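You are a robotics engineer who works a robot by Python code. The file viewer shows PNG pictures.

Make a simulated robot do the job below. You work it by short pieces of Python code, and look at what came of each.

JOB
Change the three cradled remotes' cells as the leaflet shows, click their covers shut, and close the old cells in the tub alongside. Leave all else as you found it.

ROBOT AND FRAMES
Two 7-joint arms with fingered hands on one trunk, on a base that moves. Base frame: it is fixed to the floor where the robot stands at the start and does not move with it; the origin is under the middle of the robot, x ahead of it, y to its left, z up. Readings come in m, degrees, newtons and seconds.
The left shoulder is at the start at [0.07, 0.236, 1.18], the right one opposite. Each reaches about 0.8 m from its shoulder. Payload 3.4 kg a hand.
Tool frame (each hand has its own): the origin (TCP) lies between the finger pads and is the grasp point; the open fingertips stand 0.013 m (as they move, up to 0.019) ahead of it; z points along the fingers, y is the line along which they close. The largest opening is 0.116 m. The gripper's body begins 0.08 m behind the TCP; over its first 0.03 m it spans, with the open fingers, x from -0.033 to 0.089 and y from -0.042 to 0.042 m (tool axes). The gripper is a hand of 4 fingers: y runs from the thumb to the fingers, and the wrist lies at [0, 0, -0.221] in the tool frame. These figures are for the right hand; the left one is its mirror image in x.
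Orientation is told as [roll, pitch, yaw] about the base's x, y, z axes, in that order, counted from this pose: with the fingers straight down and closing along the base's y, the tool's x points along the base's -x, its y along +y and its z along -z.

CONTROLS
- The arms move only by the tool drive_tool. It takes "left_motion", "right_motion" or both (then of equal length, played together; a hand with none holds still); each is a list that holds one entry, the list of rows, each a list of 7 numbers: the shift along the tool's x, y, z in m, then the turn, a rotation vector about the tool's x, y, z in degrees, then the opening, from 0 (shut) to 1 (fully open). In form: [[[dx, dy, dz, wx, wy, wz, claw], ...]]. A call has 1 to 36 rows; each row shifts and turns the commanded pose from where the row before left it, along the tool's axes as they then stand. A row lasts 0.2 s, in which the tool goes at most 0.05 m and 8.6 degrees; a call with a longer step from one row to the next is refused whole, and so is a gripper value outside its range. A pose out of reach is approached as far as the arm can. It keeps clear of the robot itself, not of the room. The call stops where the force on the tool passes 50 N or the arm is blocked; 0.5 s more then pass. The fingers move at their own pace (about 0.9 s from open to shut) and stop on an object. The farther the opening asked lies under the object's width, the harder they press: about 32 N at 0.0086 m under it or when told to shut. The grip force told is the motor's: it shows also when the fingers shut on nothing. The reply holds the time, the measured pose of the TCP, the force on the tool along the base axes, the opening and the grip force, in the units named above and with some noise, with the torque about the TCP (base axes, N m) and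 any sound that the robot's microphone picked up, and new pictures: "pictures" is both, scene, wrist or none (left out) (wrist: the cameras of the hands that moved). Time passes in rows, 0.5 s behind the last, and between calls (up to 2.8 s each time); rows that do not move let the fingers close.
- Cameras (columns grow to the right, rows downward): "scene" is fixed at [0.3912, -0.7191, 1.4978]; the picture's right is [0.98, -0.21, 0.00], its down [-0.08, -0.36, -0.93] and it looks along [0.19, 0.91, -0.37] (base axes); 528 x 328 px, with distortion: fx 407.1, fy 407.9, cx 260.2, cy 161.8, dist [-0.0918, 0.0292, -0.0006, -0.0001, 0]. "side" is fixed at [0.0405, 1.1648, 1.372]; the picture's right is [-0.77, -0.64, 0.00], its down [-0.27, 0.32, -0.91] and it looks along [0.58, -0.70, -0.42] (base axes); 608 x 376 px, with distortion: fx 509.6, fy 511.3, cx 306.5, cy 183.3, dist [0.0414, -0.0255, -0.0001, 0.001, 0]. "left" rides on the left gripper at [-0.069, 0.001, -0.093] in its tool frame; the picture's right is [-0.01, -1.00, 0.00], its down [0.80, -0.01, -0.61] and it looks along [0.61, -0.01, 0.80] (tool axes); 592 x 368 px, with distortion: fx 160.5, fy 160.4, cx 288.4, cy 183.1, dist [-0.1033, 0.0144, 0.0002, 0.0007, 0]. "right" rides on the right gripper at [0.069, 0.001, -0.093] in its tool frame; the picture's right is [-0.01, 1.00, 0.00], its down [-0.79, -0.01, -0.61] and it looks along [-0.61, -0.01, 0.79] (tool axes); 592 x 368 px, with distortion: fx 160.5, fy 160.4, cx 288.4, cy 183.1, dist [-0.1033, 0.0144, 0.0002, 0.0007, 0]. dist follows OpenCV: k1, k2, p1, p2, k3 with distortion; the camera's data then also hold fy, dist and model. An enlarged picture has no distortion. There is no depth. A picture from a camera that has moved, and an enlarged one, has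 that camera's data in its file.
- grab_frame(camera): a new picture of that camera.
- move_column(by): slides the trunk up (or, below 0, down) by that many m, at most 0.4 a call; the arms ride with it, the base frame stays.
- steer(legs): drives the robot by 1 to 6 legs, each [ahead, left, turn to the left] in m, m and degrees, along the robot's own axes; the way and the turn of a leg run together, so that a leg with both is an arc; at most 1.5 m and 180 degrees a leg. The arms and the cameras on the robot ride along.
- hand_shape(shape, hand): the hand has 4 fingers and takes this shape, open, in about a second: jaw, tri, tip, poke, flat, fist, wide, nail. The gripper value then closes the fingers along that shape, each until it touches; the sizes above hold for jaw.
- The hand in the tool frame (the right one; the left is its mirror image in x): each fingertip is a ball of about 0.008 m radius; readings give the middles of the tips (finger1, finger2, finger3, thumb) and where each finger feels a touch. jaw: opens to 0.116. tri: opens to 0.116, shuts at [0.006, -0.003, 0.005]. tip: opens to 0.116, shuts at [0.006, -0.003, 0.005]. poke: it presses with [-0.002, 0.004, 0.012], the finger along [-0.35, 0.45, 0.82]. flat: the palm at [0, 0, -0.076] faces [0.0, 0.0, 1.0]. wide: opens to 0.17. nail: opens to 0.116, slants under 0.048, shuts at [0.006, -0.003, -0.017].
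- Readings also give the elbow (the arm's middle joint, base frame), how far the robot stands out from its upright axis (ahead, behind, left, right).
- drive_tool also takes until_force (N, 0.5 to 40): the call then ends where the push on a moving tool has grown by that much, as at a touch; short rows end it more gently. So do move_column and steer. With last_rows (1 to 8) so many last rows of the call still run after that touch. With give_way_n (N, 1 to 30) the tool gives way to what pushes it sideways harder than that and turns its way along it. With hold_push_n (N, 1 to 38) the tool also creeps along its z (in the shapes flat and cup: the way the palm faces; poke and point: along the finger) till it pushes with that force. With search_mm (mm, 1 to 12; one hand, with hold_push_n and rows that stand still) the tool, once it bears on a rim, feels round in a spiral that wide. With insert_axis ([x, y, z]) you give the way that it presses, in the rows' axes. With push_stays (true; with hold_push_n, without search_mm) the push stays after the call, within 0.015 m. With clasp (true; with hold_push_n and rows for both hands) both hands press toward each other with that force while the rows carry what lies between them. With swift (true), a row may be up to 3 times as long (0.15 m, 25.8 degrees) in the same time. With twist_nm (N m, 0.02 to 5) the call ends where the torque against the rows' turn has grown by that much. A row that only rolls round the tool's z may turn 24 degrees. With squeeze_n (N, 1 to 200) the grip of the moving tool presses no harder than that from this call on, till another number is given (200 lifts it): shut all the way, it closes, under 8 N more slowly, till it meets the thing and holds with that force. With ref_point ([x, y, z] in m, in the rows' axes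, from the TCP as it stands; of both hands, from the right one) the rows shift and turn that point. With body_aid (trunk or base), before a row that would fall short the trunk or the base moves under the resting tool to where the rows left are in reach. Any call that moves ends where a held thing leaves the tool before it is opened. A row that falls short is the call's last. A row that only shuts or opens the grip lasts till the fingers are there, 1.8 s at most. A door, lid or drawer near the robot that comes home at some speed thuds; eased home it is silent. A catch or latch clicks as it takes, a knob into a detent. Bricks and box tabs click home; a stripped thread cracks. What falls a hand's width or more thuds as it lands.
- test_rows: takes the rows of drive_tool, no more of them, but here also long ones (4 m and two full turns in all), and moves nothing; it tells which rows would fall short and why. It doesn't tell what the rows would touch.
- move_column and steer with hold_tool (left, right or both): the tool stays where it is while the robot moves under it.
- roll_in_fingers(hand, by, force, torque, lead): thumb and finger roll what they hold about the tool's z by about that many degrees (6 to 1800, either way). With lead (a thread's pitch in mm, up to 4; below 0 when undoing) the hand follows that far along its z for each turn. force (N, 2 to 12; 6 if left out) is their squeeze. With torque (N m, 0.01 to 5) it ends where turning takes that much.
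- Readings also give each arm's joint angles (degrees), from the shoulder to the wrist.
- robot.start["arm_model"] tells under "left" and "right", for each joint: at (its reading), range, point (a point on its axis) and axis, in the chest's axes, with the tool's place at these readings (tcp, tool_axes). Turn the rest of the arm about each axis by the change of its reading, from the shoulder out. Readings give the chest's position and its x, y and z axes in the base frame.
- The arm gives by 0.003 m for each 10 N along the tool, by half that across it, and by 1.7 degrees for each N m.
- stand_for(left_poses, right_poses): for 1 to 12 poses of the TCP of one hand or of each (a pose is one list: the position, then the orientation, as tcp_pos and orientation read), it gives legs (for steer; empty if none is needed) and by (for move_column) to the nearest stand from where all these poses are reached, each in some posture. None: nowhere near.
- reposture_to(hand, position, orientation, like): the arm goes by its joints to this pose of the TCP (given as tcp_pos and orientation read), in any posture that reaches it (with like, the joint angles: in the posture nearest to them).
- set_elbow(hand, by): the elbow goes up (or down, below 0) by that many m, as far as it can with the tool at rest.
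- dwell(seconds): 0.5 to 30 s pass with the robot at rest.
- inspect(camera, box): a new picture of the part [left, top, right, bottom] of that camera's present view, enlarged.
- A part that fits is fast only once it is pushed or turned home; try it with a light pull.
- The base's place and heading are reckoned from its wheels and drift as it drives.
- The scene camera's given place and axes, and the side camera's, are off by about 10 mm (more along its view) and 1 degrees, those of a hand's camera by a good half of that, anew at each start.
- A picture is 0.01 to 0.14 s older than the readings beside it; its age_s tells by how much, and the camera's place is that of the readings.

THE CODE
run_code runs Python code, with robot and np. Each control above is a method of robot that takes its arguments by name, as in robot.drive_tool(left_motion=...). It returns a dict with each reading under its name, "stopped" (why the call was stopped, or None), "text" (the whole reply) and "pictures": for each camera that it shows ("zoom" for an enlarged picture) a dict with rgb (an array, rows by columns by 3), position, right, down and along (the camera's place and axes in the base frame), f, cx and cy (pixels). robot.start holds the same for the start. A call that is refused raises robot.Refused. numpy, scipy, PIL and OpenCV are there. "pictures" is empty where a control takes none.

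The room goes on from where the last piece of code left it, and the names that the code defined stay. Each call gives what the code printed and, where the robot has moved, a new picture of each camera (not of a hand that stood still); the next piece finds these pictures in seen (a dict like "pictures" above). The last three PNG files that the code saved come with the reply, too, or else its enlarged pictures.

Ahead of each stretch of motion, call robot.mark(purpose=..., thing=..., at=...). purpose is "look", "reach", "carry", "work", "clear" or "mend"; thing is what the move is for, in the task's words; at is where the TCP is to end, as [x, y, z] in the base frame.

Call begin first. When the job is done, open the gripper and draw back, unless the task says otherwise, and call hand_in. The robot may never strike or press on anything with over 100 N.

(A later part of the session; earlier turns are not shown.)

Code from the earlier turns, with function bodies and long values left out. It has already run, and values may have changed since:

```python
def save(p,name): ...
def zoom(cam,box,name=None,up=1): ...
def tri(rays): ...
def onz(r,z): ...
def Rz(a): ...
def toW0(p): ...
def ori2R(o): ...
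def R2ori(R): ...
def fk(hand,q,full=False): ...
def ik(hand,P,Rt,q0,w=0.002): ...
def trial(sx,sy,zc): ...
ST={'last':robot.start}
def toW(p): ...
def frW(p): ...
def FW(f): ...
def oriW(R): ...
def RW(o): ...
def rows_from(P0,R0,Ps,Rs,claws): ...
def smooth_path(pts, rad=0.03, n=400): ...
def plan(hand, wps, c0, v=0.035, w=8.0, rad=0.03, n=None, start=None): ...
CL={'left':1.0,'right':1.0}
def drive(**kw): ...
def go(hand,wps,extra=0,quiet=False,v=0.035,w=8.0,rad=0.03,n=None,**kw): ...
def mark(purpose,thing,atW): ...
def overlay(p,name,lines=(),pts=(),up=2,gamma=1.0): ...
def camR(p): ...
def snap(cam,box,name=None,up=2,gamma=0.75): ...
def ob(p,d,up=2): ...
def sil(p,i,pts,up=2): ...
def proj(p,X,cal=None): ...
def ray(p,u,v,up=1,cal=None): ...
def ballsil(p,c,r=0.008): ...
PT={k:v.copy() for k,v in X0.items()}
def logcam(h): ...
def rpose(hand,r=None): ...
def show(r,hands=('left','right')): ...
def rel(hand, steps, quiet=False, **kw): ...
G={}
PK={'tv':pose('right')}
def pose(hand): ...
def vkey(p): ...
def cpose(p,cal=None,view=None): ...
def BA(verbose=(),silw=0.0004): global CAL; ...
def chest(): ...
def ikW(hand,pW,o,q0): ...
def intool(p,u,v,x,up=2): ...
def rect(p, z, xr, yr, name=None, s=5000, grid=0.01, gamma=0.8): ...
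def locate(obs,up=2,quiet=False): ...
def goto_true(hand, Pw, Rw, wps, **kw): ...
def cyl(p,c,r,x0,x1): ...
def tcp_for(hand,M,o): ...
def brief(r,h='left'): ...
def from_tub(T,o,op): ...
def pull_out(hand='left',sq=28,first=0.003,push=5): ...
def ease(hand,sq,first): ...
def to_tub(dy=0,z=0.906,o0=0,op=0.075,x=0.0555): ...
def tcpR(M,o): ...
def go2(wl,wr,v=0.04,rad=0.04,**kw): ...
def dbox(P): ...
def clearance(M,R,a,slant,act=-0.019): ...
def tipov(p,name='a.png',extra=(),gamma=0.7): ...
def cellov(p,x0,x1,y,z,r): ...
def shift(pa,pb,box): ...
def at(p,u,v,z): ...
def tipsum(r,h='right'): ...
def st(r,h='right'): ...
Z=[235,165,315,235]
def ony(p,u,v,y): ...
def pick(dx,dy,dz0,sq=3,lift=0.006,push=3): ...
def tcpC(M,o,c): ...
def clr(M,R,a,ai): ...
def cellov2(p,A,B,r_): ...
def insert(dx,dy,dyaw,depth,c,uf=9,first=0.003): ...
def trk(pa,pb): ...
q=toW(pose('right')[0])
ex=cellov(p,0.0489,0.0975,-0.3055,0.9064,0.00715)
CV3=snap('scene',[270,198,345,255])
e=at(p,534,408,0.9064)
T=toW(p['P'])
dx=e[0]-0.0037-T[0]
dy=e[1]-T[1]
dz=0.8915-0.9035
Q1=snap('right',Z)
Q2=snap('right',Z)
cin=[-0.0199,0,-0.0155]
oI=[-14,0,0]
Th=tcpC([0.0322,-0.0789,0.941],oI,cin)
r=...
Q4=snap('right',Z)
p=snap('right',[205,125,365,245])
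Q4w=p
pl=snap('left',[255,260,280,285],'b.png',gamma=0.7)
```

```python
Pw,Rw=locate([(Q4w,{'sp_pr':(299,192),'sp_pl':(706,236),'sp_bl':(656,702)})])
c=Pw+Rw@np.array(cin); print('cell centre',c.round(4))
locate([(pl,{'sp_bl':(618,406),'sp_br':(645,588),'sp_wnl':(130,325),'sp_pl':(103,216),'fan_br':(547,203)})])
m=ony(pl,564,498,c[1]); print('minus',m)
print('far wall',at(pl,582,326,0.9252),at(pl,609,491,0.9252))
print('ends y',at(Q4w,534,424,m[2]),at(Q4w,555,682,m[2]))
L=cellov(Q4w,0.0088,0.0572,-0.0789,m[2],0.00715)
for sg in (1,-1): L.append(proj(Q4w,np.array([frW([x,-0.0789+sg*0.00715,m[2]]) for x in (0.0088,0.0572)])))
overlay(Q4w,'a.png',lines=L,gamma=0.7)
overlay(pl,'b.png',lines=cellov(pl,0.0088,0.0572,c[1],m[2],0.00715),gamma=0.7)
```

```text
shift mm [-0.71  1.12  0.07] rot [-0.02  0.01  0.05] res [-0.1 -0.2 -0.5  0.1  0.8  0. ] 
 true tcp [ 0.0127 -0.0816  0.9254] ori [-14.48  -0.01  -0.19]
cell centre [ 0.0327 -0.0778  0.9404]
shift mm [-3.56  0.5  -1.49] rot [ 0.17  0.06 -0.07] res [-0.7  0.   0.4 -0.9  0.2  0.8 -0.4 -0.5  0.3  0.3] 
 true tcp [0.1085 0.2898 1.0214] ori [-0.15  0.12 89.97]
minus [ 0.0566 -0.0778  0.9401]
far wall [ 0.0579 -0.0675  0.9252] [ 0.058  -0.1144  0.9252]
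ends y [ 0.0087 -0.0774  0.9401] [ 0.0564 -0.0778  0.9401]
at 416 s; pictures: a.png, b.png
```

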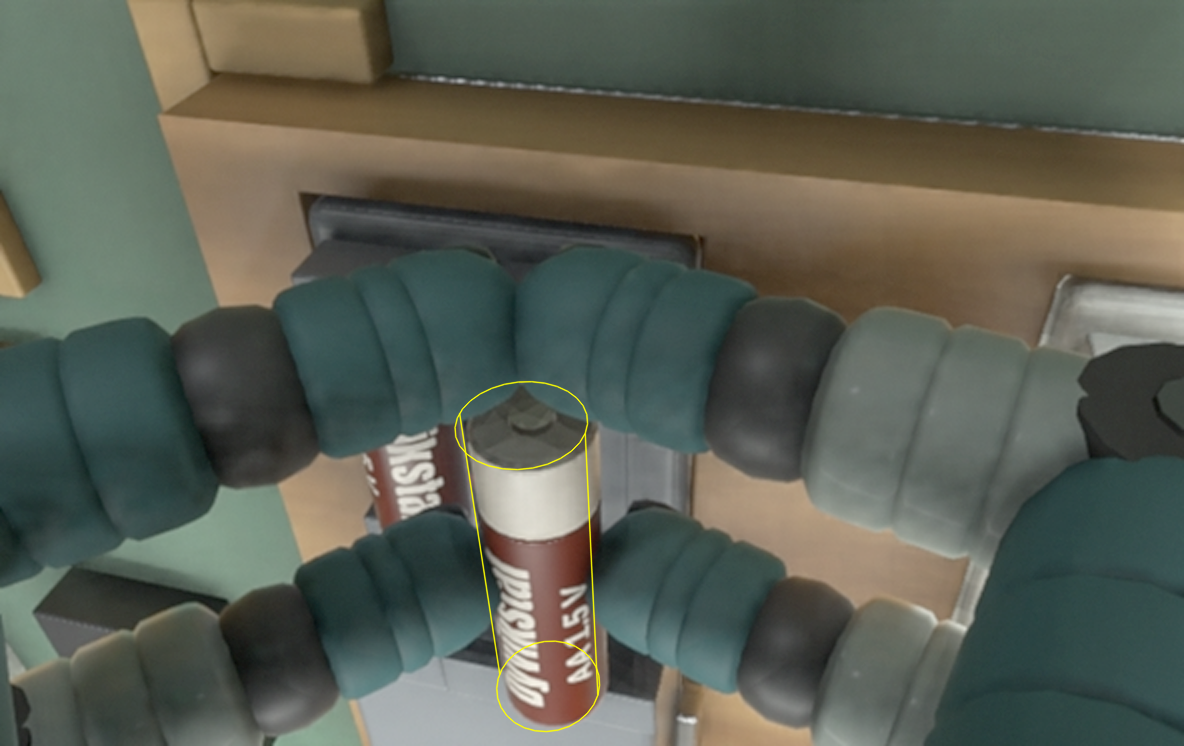

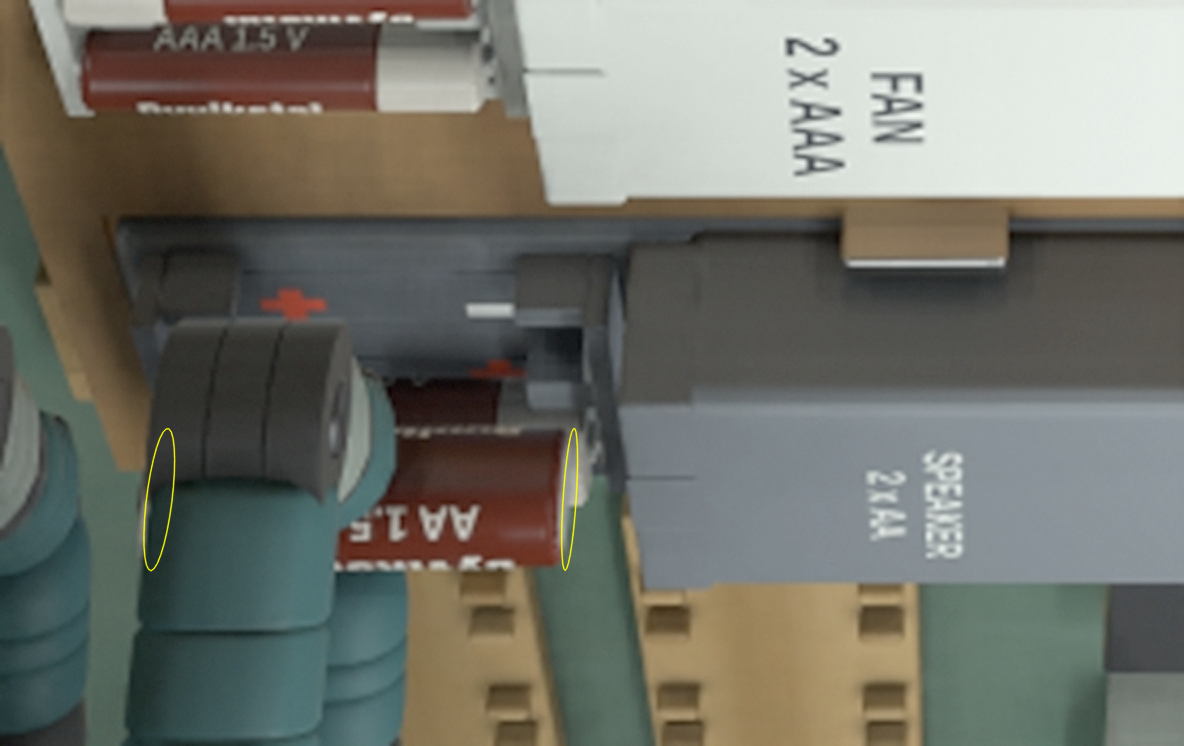

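```python
mark('work','new AA cell in the speaker remote',[0.013,-0.0836,0.910])
r=insert(0.0006,-0.0012,0.2,0.018,cin,uf=10)
Q6=snap('right',Z); tipov(Q6,'a.png',gamma=0.7)
pl=snap('left',[255,260,280,285],'b.png',gamma=0.7)
ps=snap('scene',[220,182,260,212],'c.png',gamma=0.8)
```

```text
t 418.8 [ 0.0136 -0.0824  0.9106] [-14.5  -0.    0.3] F [0.  0.2 3.6] g 4.4  []
    act +-12.1 z -17.8 | idle +-6.4 z -17.9 | touch [None, [7.8, -16.0], [-10.9, -14.7], None]
at 419 s; pictures: scene, right, side, a.png, b.png, c.png
```

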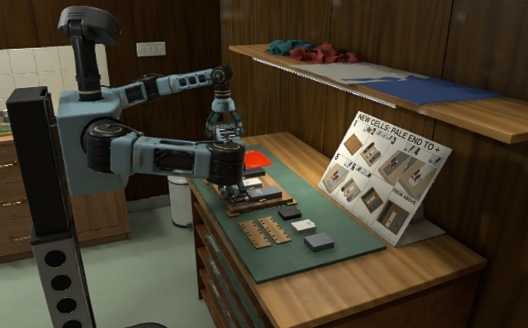

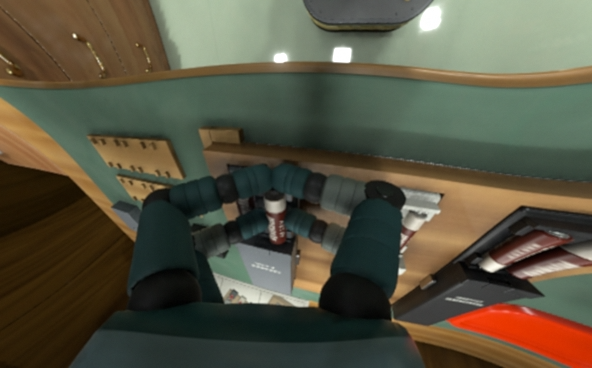

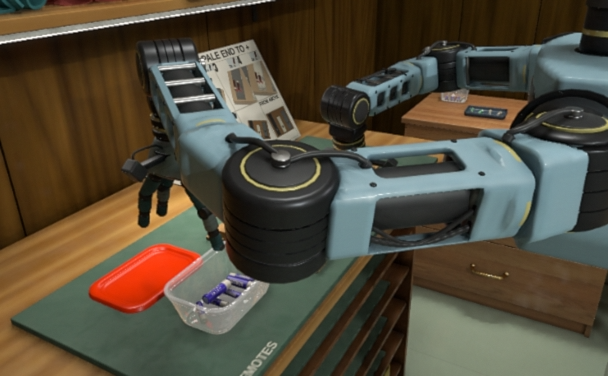

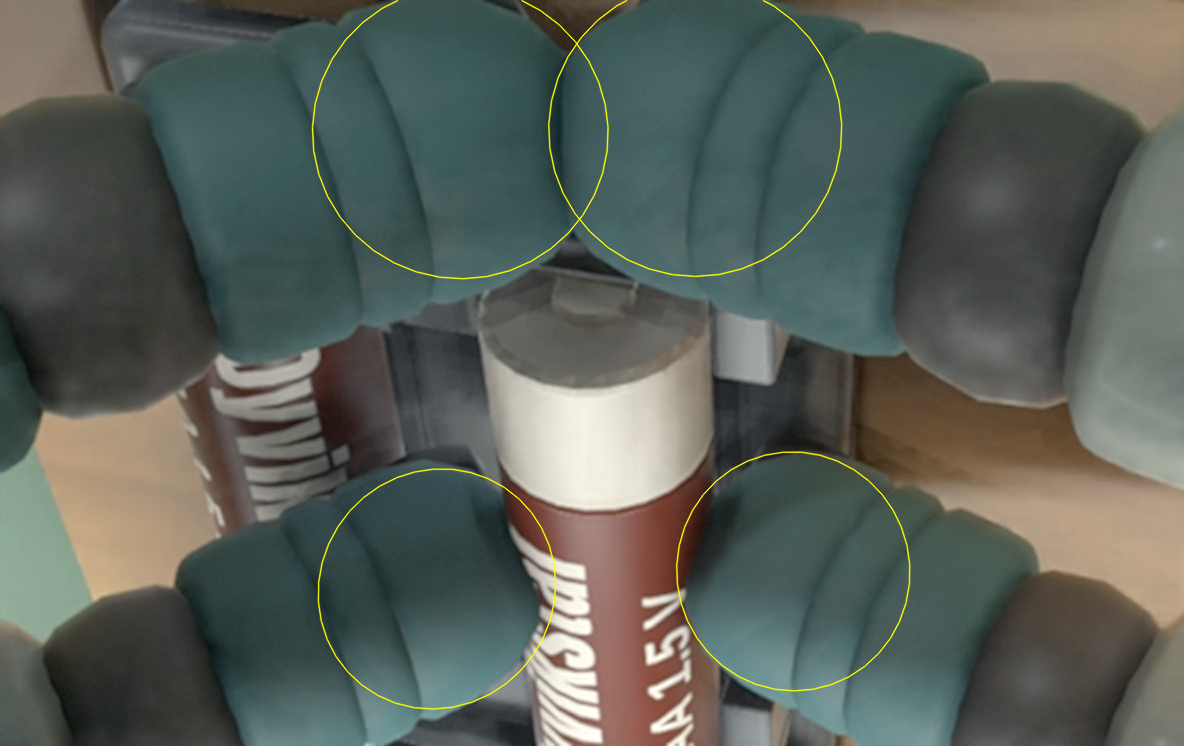

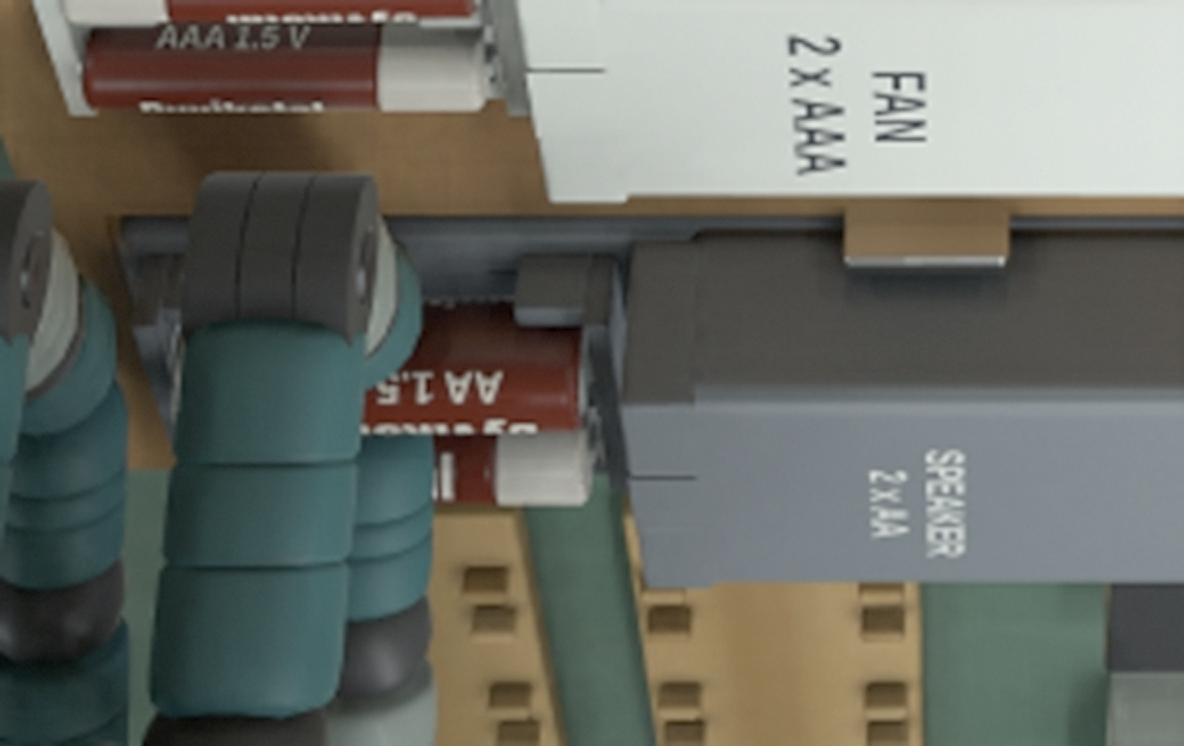

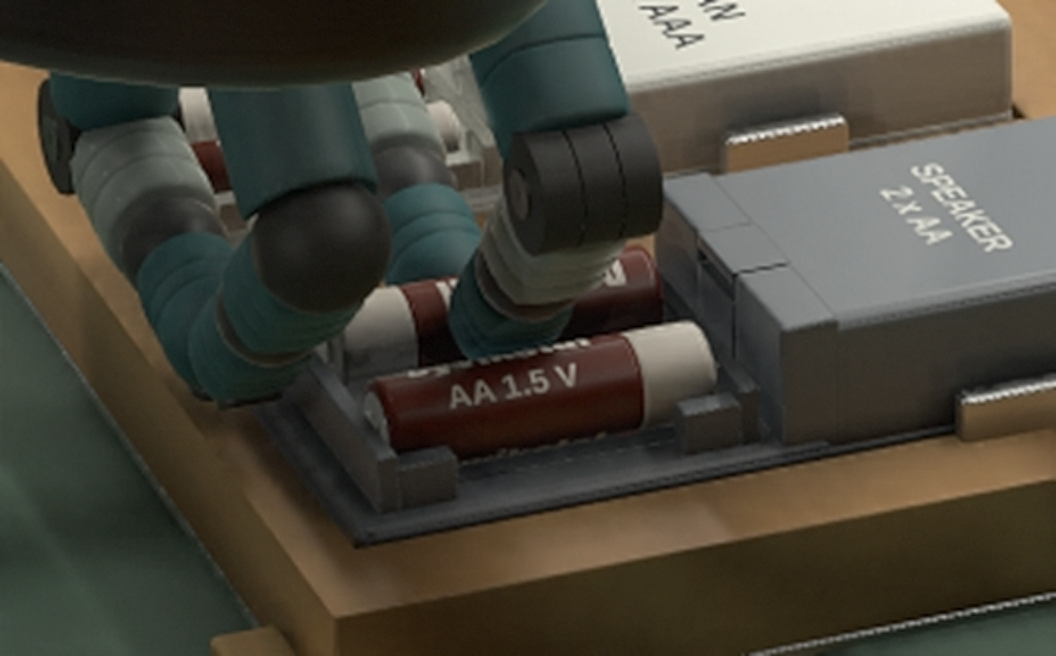

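```python
r=rel('right',[(0,0,-0.001)]*4,quiet=True,until_force=9); st(r)
Q6=snap('right',Z); tipov(Q6,'a.png',gamma=0.7)
pl=snap('left',[255,260,280,285],'b.png',gamma=0.7)
ps=snap('scene',[220,182,260,212],'c.png',gamma=0.8)
```

```text
t 419.8 [ 0.0133 -0.0832  0.9089] [-14.6  -0.4   0.3] F [ 2.6 -1.9 10. ] g 4.1  []
    act +-11.9 z -18.1 | idle +-6.4 z -17.9 | touch [None, [7.2, -15.1], [-13.1, -16.0], None]
at 420 s; pictures: scene, side, a.png, b.png, c.png
```

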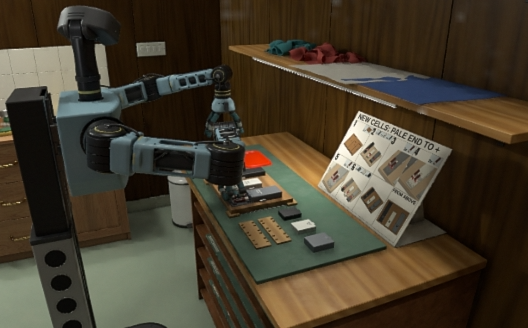

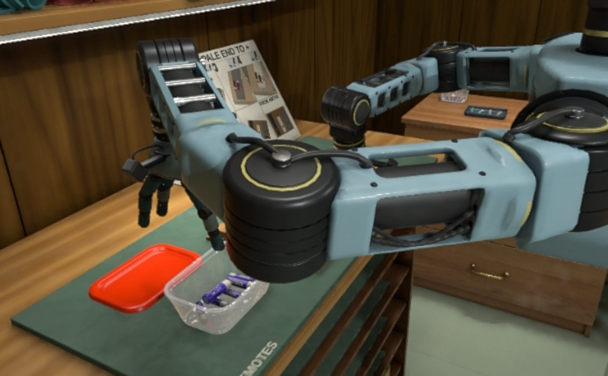

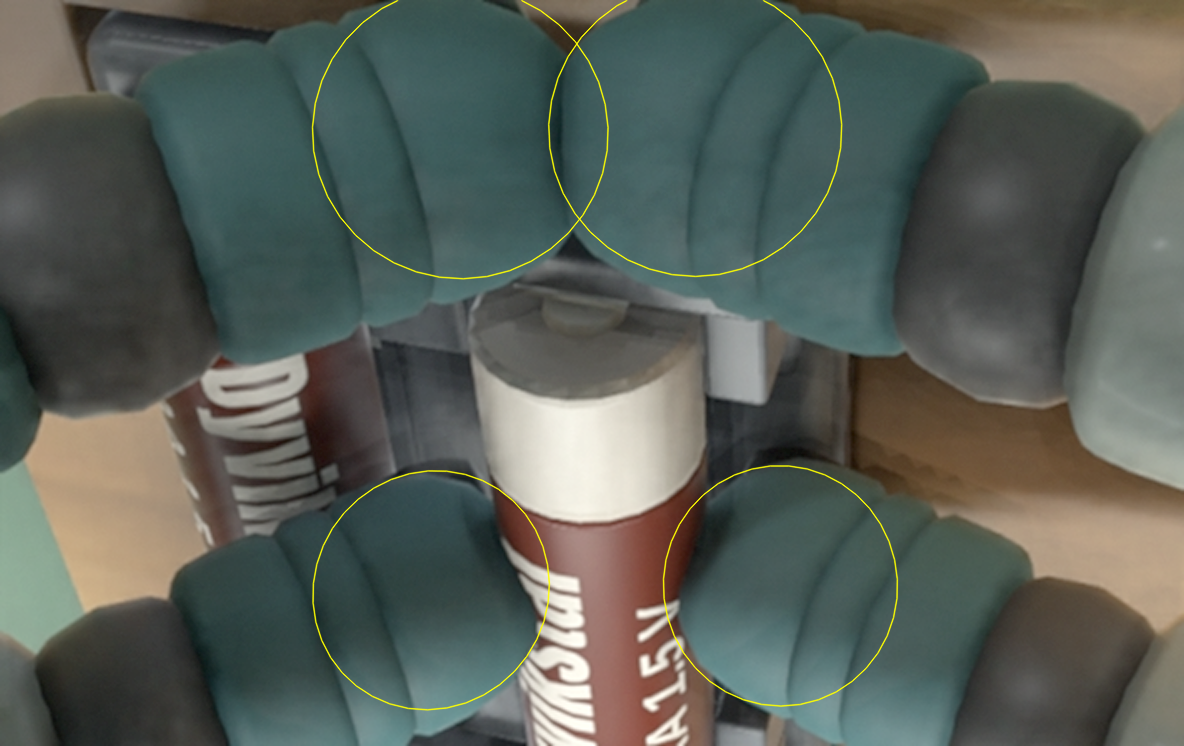

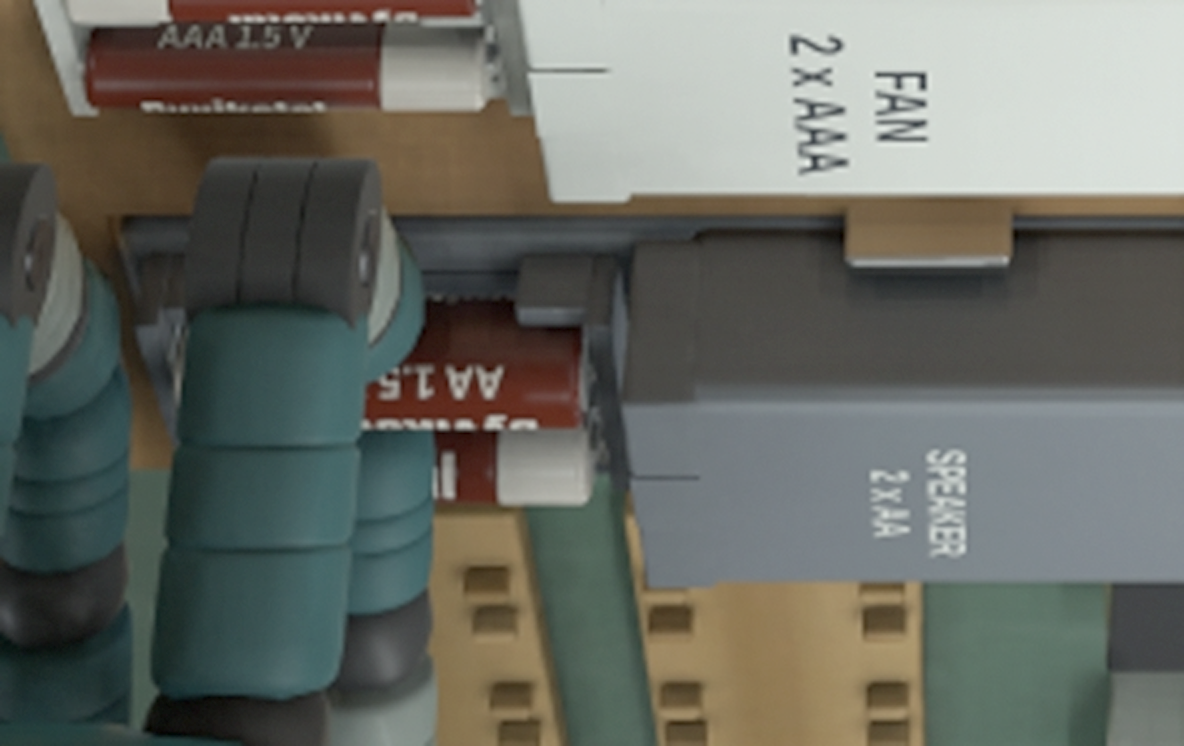

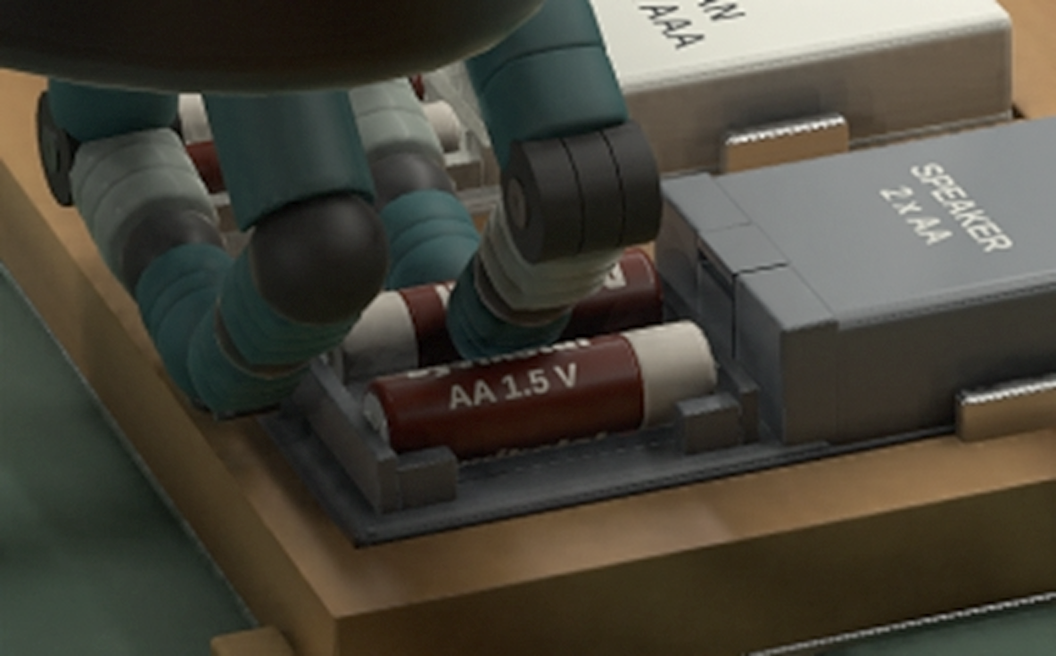

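```python
r=rel('right',[(0,0,0.003,0.11),(0,0,0.004,0.11),(0,0,0.005,0.11),(0,0,0.004,0.11)],quiet=True); st(r)
p=snap('right',[205,125,365,245]); Q7w=p
L=cellov(p,0.0088,0.0572,-0.0789,0.9248,0.00715)+cellov(p,0.0072,0.0556,-0.1025,0.9248,0.00715)
overlay(p,'a.png',lines=L,pts=[proj(p,PT['sp_'+k])[0] for k in ('bl','br','pl','pr')],gamma=0.7)
pl=snap('left',[255,260,280,285],'b.png',gamma=0.7)
ps=snap('scene',[220,182,260,212],'c.png',gamma=0.8)
```

```text
t 421.0 [ 0.0124 -0.0834  0.9204] [-14.3   0.    0.3] F [0.  0.6 0.2] g 0.0  []
    act +-15.1 z -16.8 | idle +-13.9 z -16.9 | touch [None, None, None, None]
at 421 s; pictures: scene, right, side, a.png, b.png, c.png
```

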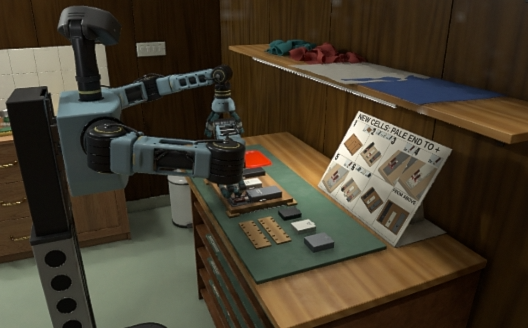

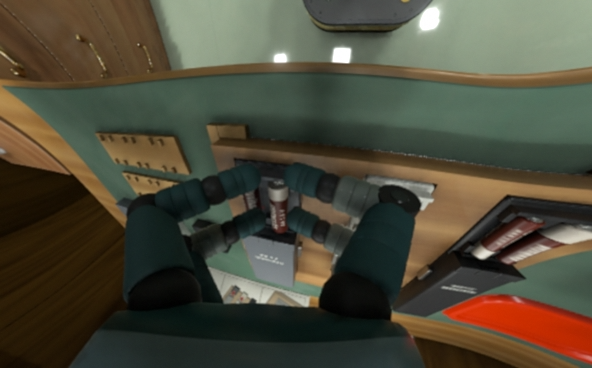

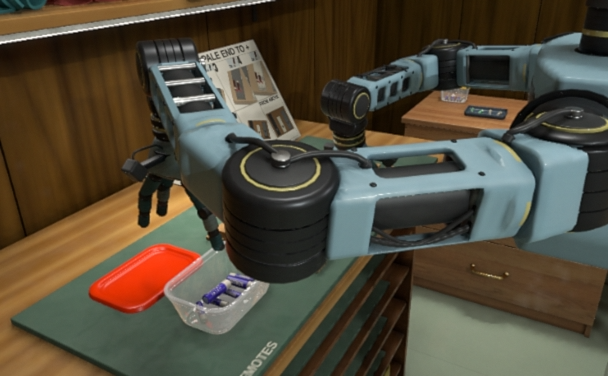

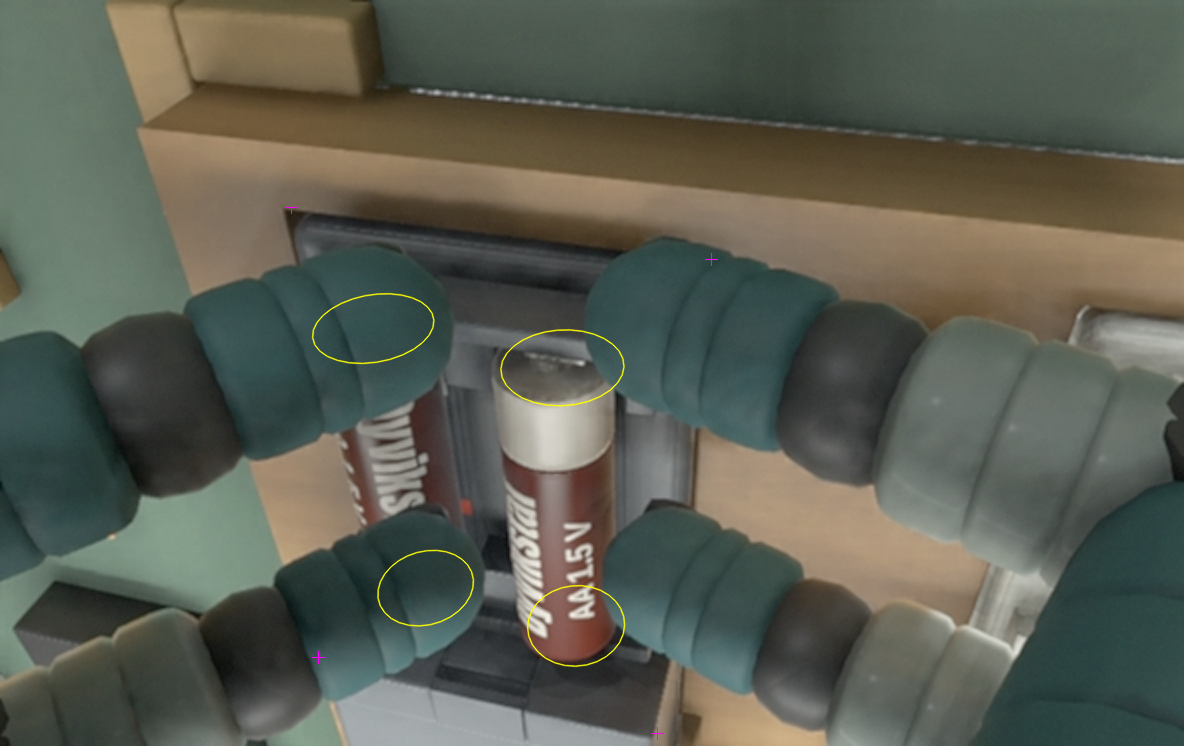

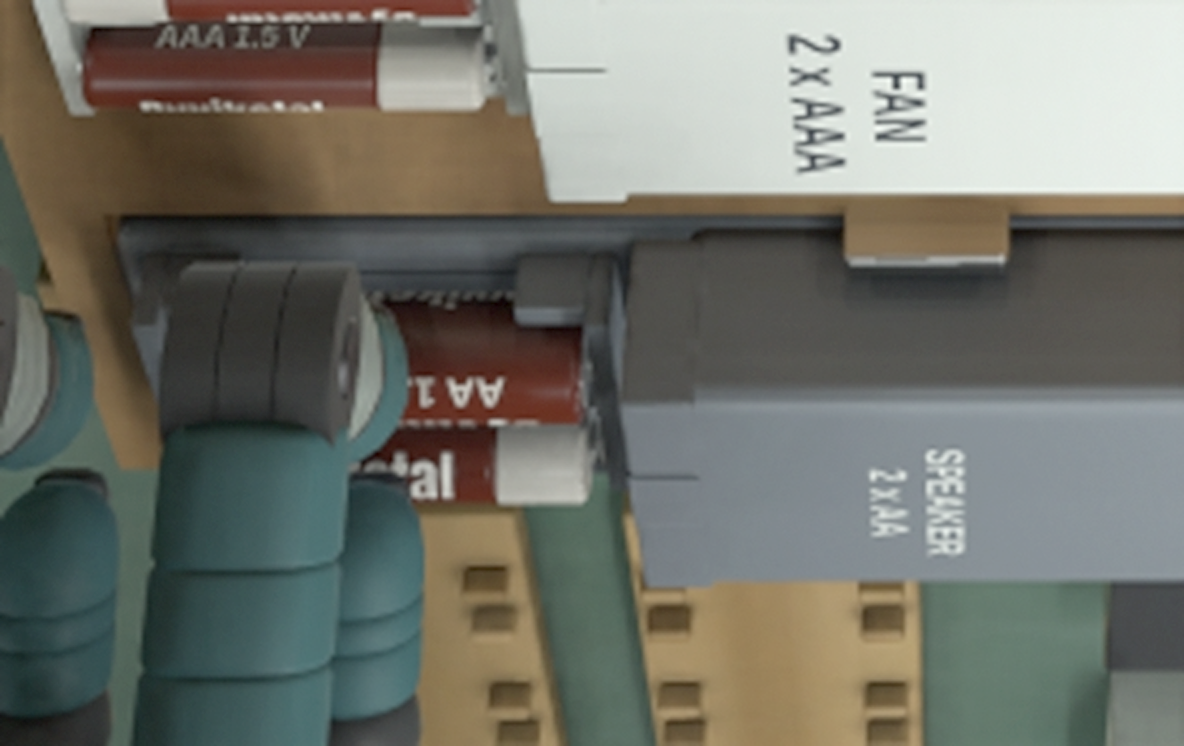

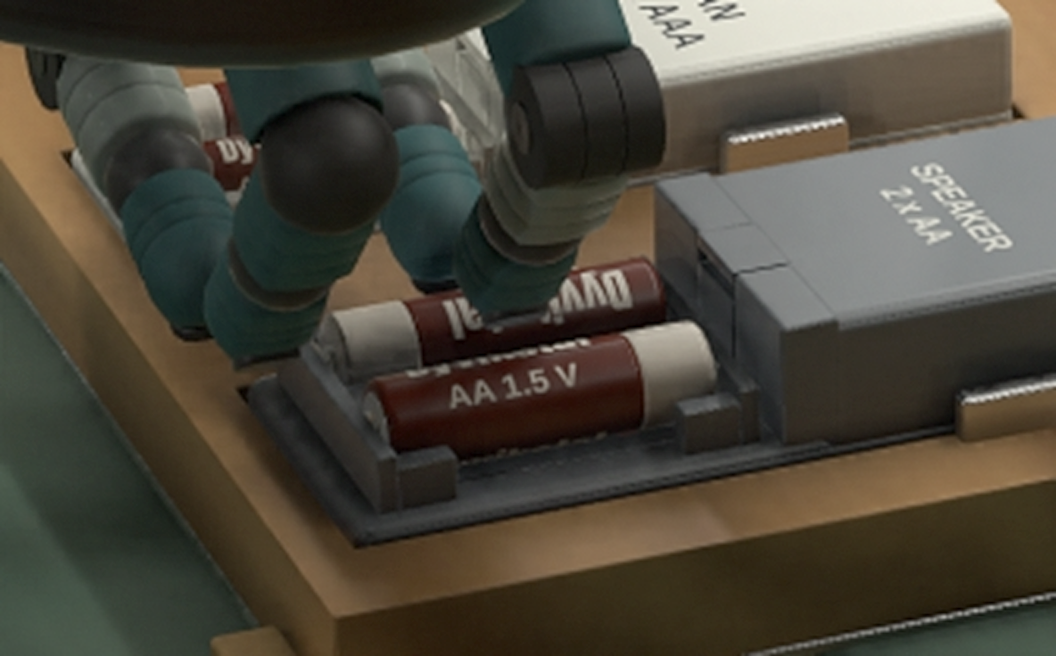

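```python
mark('work','new AA cell in the speaker remote',[0.013,-0.0797,0.919])
r=go('right',[([0.0127,-0.0815,0.926],[-7,0,0],0.08),([0.013,-0.0797,0.926],0,0)],v=0.01,w=6,rad=0.001,quiet=True,extra=1); st(r)
r=rel('right',[(0,0,-0.002)]*5,quiet=True,until_force=9); st(r)
Q8=snap('right',Z); tipov(Q8,'a.png',gamma=0.7)
ps=snap('scene',[220,182,260,212],'c.png',gamma=0.8)
```

```text
t 422.6 [ 0.0122 -0.0793  0.9264] [ 0.1  0.1 -0.2] F [-0.5 -0.2 -0.1] g 4.7  []
    act +-5.7 z -17.6 | idle +-6.6 z -17.3 | touch [None, None, None, None]
t 424.0 [ 0.0132 -0.0801  0.9194] [ 0.2 -0.2 -0.3] F [ 0.8 -1.   6.7] g 4.0  ['heard: snap']
    act +-5.8 z -17.9 | idle +-6.6 z -17.3 | touch [None, None, None, None]
at 424 s; pictures: scene, right, side, a.png, c.png
```

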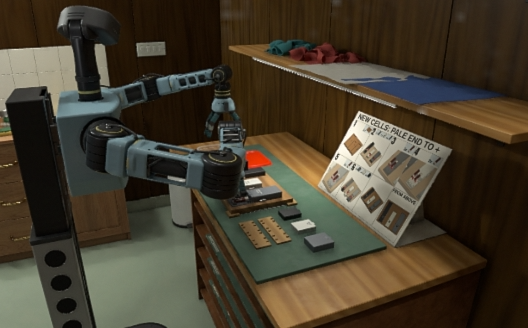

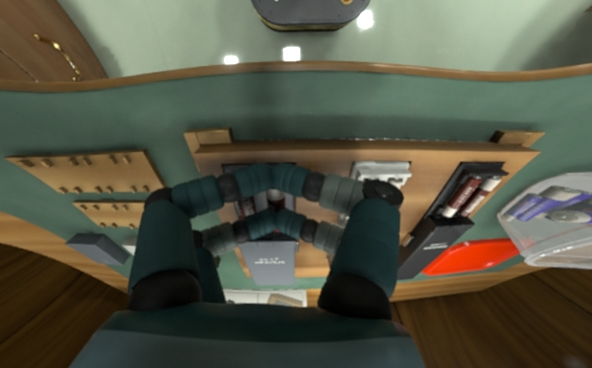

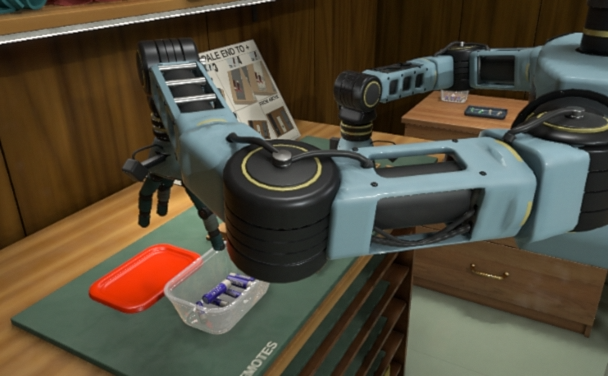

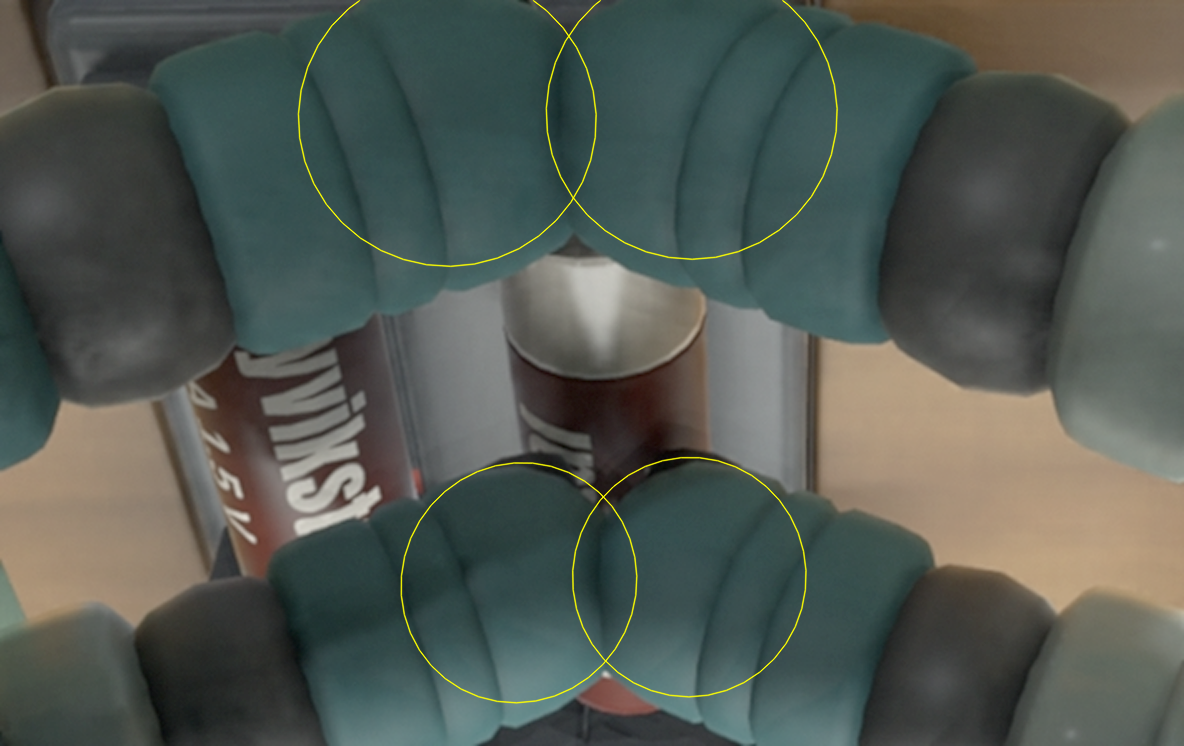

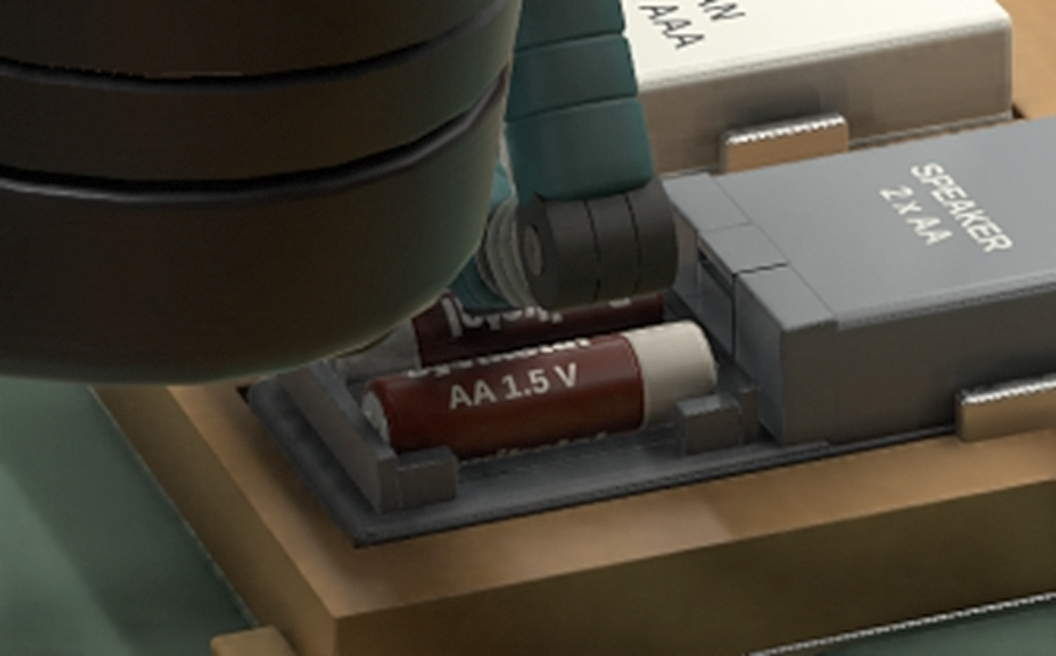

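```python
mark('reach','TV remote cover',[0.153,-0.2016,0.9056])
q=toW(pose('right')[0])
r=go('right',[([q[0]+0.003,q[1]-0.003,0.95],0,0.1),([0.153,-0.2016,0.95],0,0.25),([0.153,-0.2016,0.942],0,0.25)],v=0.035,rad=0.018,quiet=True,squeeze_n=20); st(r)
r=robot.hand_shape(shape='jaw',hand='right'); ST['last'].update(r); CL['right']=1.0; st(r)
p=snap('right',[170,110,410,290]); K1=p
def cov(p,x0,x1,y0,y1,z): return rect(p,z,(x0,x1),(y0,y1))
print(PK,G)
overlay(p,'a.png',gamma=0.7)
pl=snap('left',[230,215,310,300],'b.png',gamma=0.7)
overlay(CV3,'c.png',gamma=0.8)
print({k:toW(v).round(4).tolist() for k,v in PT.items() if k[:2] in('tv','fa','sp')})
```

```text
t 426.1 [ 0.1535 -0.2019  0.9359] [-0.1  0.5  0.4] F [ 0.6 -0.1  0.1] g 0.1  []
    act +-21.9 z -17.2 | idle +-22.4 z -16.7 | touch [None, None, None, None]
t 427.0 [ 0.1531 -0.2014  0.9355] [-0.3  0.4  0.3] F [-0.7  0.1 -0.4] g 0.0  []
    act +-64.8 z 5.3 | idle +-65.2 z 5.2 | touch [None, None, None, None]
{'tv': (array([0.7051, 0.3018, 0.9056]), array([[-0.9836, -0.1803,  0.0001],
       [-0.1803,  0.9836, -0.003 ],
       [ 0.0004, -0.003 , -1.    ]])), 'fan': (array([0.7241, 0.2193, 0.9065]), array([[-0.9812, -0.1928, -0.0076],
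       [-0.1927,  0.9812, -0.0033],
       [ 0.0081, -0.0018, -1.    ]])), 'sp': (array([0.7393, 0.1321, 0.9067]), array([[-0.9817, -0.1905, -0.0022],
       [-0.1905,  0.9817, -0.0008],
       [ 0.0023, -0.0004, -1.    ]]))} {'tv': (array([0.5282, 0.564 , 0.9286]), array([[-0.9822, -0.1879,  0.0065],
       [-0.1879,  0.9822,  0.0006],
       [-0.0065, -0.0006, -1.    ]])), 'fan': (array([0.5457, 0.4748, 0.929 ]), array([[-0.9819, -0.1896,  0.0044],
       [-0.1896,  0.9819,  0.0034],
       [-0.005 ,  0.0025, -1.    ]])), 'sp': (array([0.5648, 0.3879, 0.9296]), array([[-0.9819, -0.1891,  0.0063],
       [-0.1891,  0.982 , -0.001 ],
       [-0.006 , -0.0022, -1.    ]]))}
{'tv_nl': [-0.0003, 0.111, 0.9316], 'tv_nr': [-0.0002, 0.0672, 0.9316], 'tv_fl': [0.1871, 0.1106, 0.9314], 'tv_fr': [0.1868, 0.0677, 0.9314], 'fan_nl': [-0.0003, 0.0214, 0.9316], 'fan_nr': [-0.0002, -0.0228, 0.9316], 'fan_fl': [0.1373, 0.0213, 0.9314], 'fan_fr': [0.1371, -0.0224, 0.9313], 'sp_nl': [-0.0003, -0.0646, 0.9354], 'sp_nr': [-0.0003, -0.1165, 0.9353], 'sp_fl': [0.1673, -0.0651, 0.935], 'sp_fr': [0.1669, -0.1155, 0.9348], 'fan_sl': [0.057, 0.0214, 0.9317], 'fan_sr': [0.0574, -0.0228, 0.9315], 'sp_sl': [0.0626, -0.0647, 0.9354], 'sp_sr': [0.0629, -0.1165, 0.9352], 'tv_sl': [0.0572, 0.1109, 0.9316], 'tv_sr': [0.0573, 0.0672, 0.9315], 'tv_rib5l': [0.0504, 0.098, 0.9316], 'tv_rib5r': [0.0502, 0.0799, 0.932], 'fan_Lp': [0.0078, 0.0088, 0.9228], 'fan_Rm': [0.0073, -0.0109, 0.9229], 'fan_pl': [-0.0015, 0.0222, 0.914], 'fan_pr': [-0.0013, -0.0238, 0.9139], 'fan_wil': [0.0062, 0.0185, 0.9233], 'fan_wir': [0.0062, -0.02, 0.9233], 'fan_wnl': [0.0037, 0.0184, 0.9232], 'fan_wnr': [0.0037, -0.0201, 0.9233], 'sp_pl': [-0.0014, -0.0638, 0.914], 'sp_pr': [-0.0012, -0.1176, 0.9139], 'tv_Lp': [0.0082, 0.0993, 0.9226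], 'tv_Rm': [0.0073, 0.0798, 0.9228], 'tv_bl': [0.0581, 0.1108, 0.9315], 'tv_br': [0.0583, 0.067, 0.9316], 'tv_pl': [-0.0014, 0.1119, 0.9138], 'tv_pr': [-0.0014, 0.0661, 0.9141], 'tv_wnl': [0.0036, 0.108, 0.9233], 'tv_wnr': [0.0038, 0.0702, 0.9233], 'fan_Lm': [0.0519, 0.0094, 0.9228], 'fan_Rp': [0.0511, -0.0097, 0.9228], 'fan_bl': [0.058, 0.0214, 0.9316], 'fan_br': [0.058, -0.0227, 0.9316], 'sp_Lm': [0.0572, -0.0789, 0.9248], 'sp_Lp': [0.0115, -0.0894, 0.92], 'sp_Rm': [0.0116, -0.1133, 0.92], 'sp_Rp': [0.0564, -0.1025, 0.9248], 'sp_bl': [0.0632, -0.0642, 0.9355], 'sp_br': [0.0635, -0.1164, 0.9354], 'sp_wnl': [0.0038, -0.0677, 0.9252], 'sp_wnr': [0.0038, -0.1139, 0.9251], 'tv_Lm': [0.052, 0.0987, 0.9228], 'tv_Rp': [0.0512, 0.0795, 0.9228]}
at 427 s; pictures: scene, right, side, a.png, b.png, c.png
```

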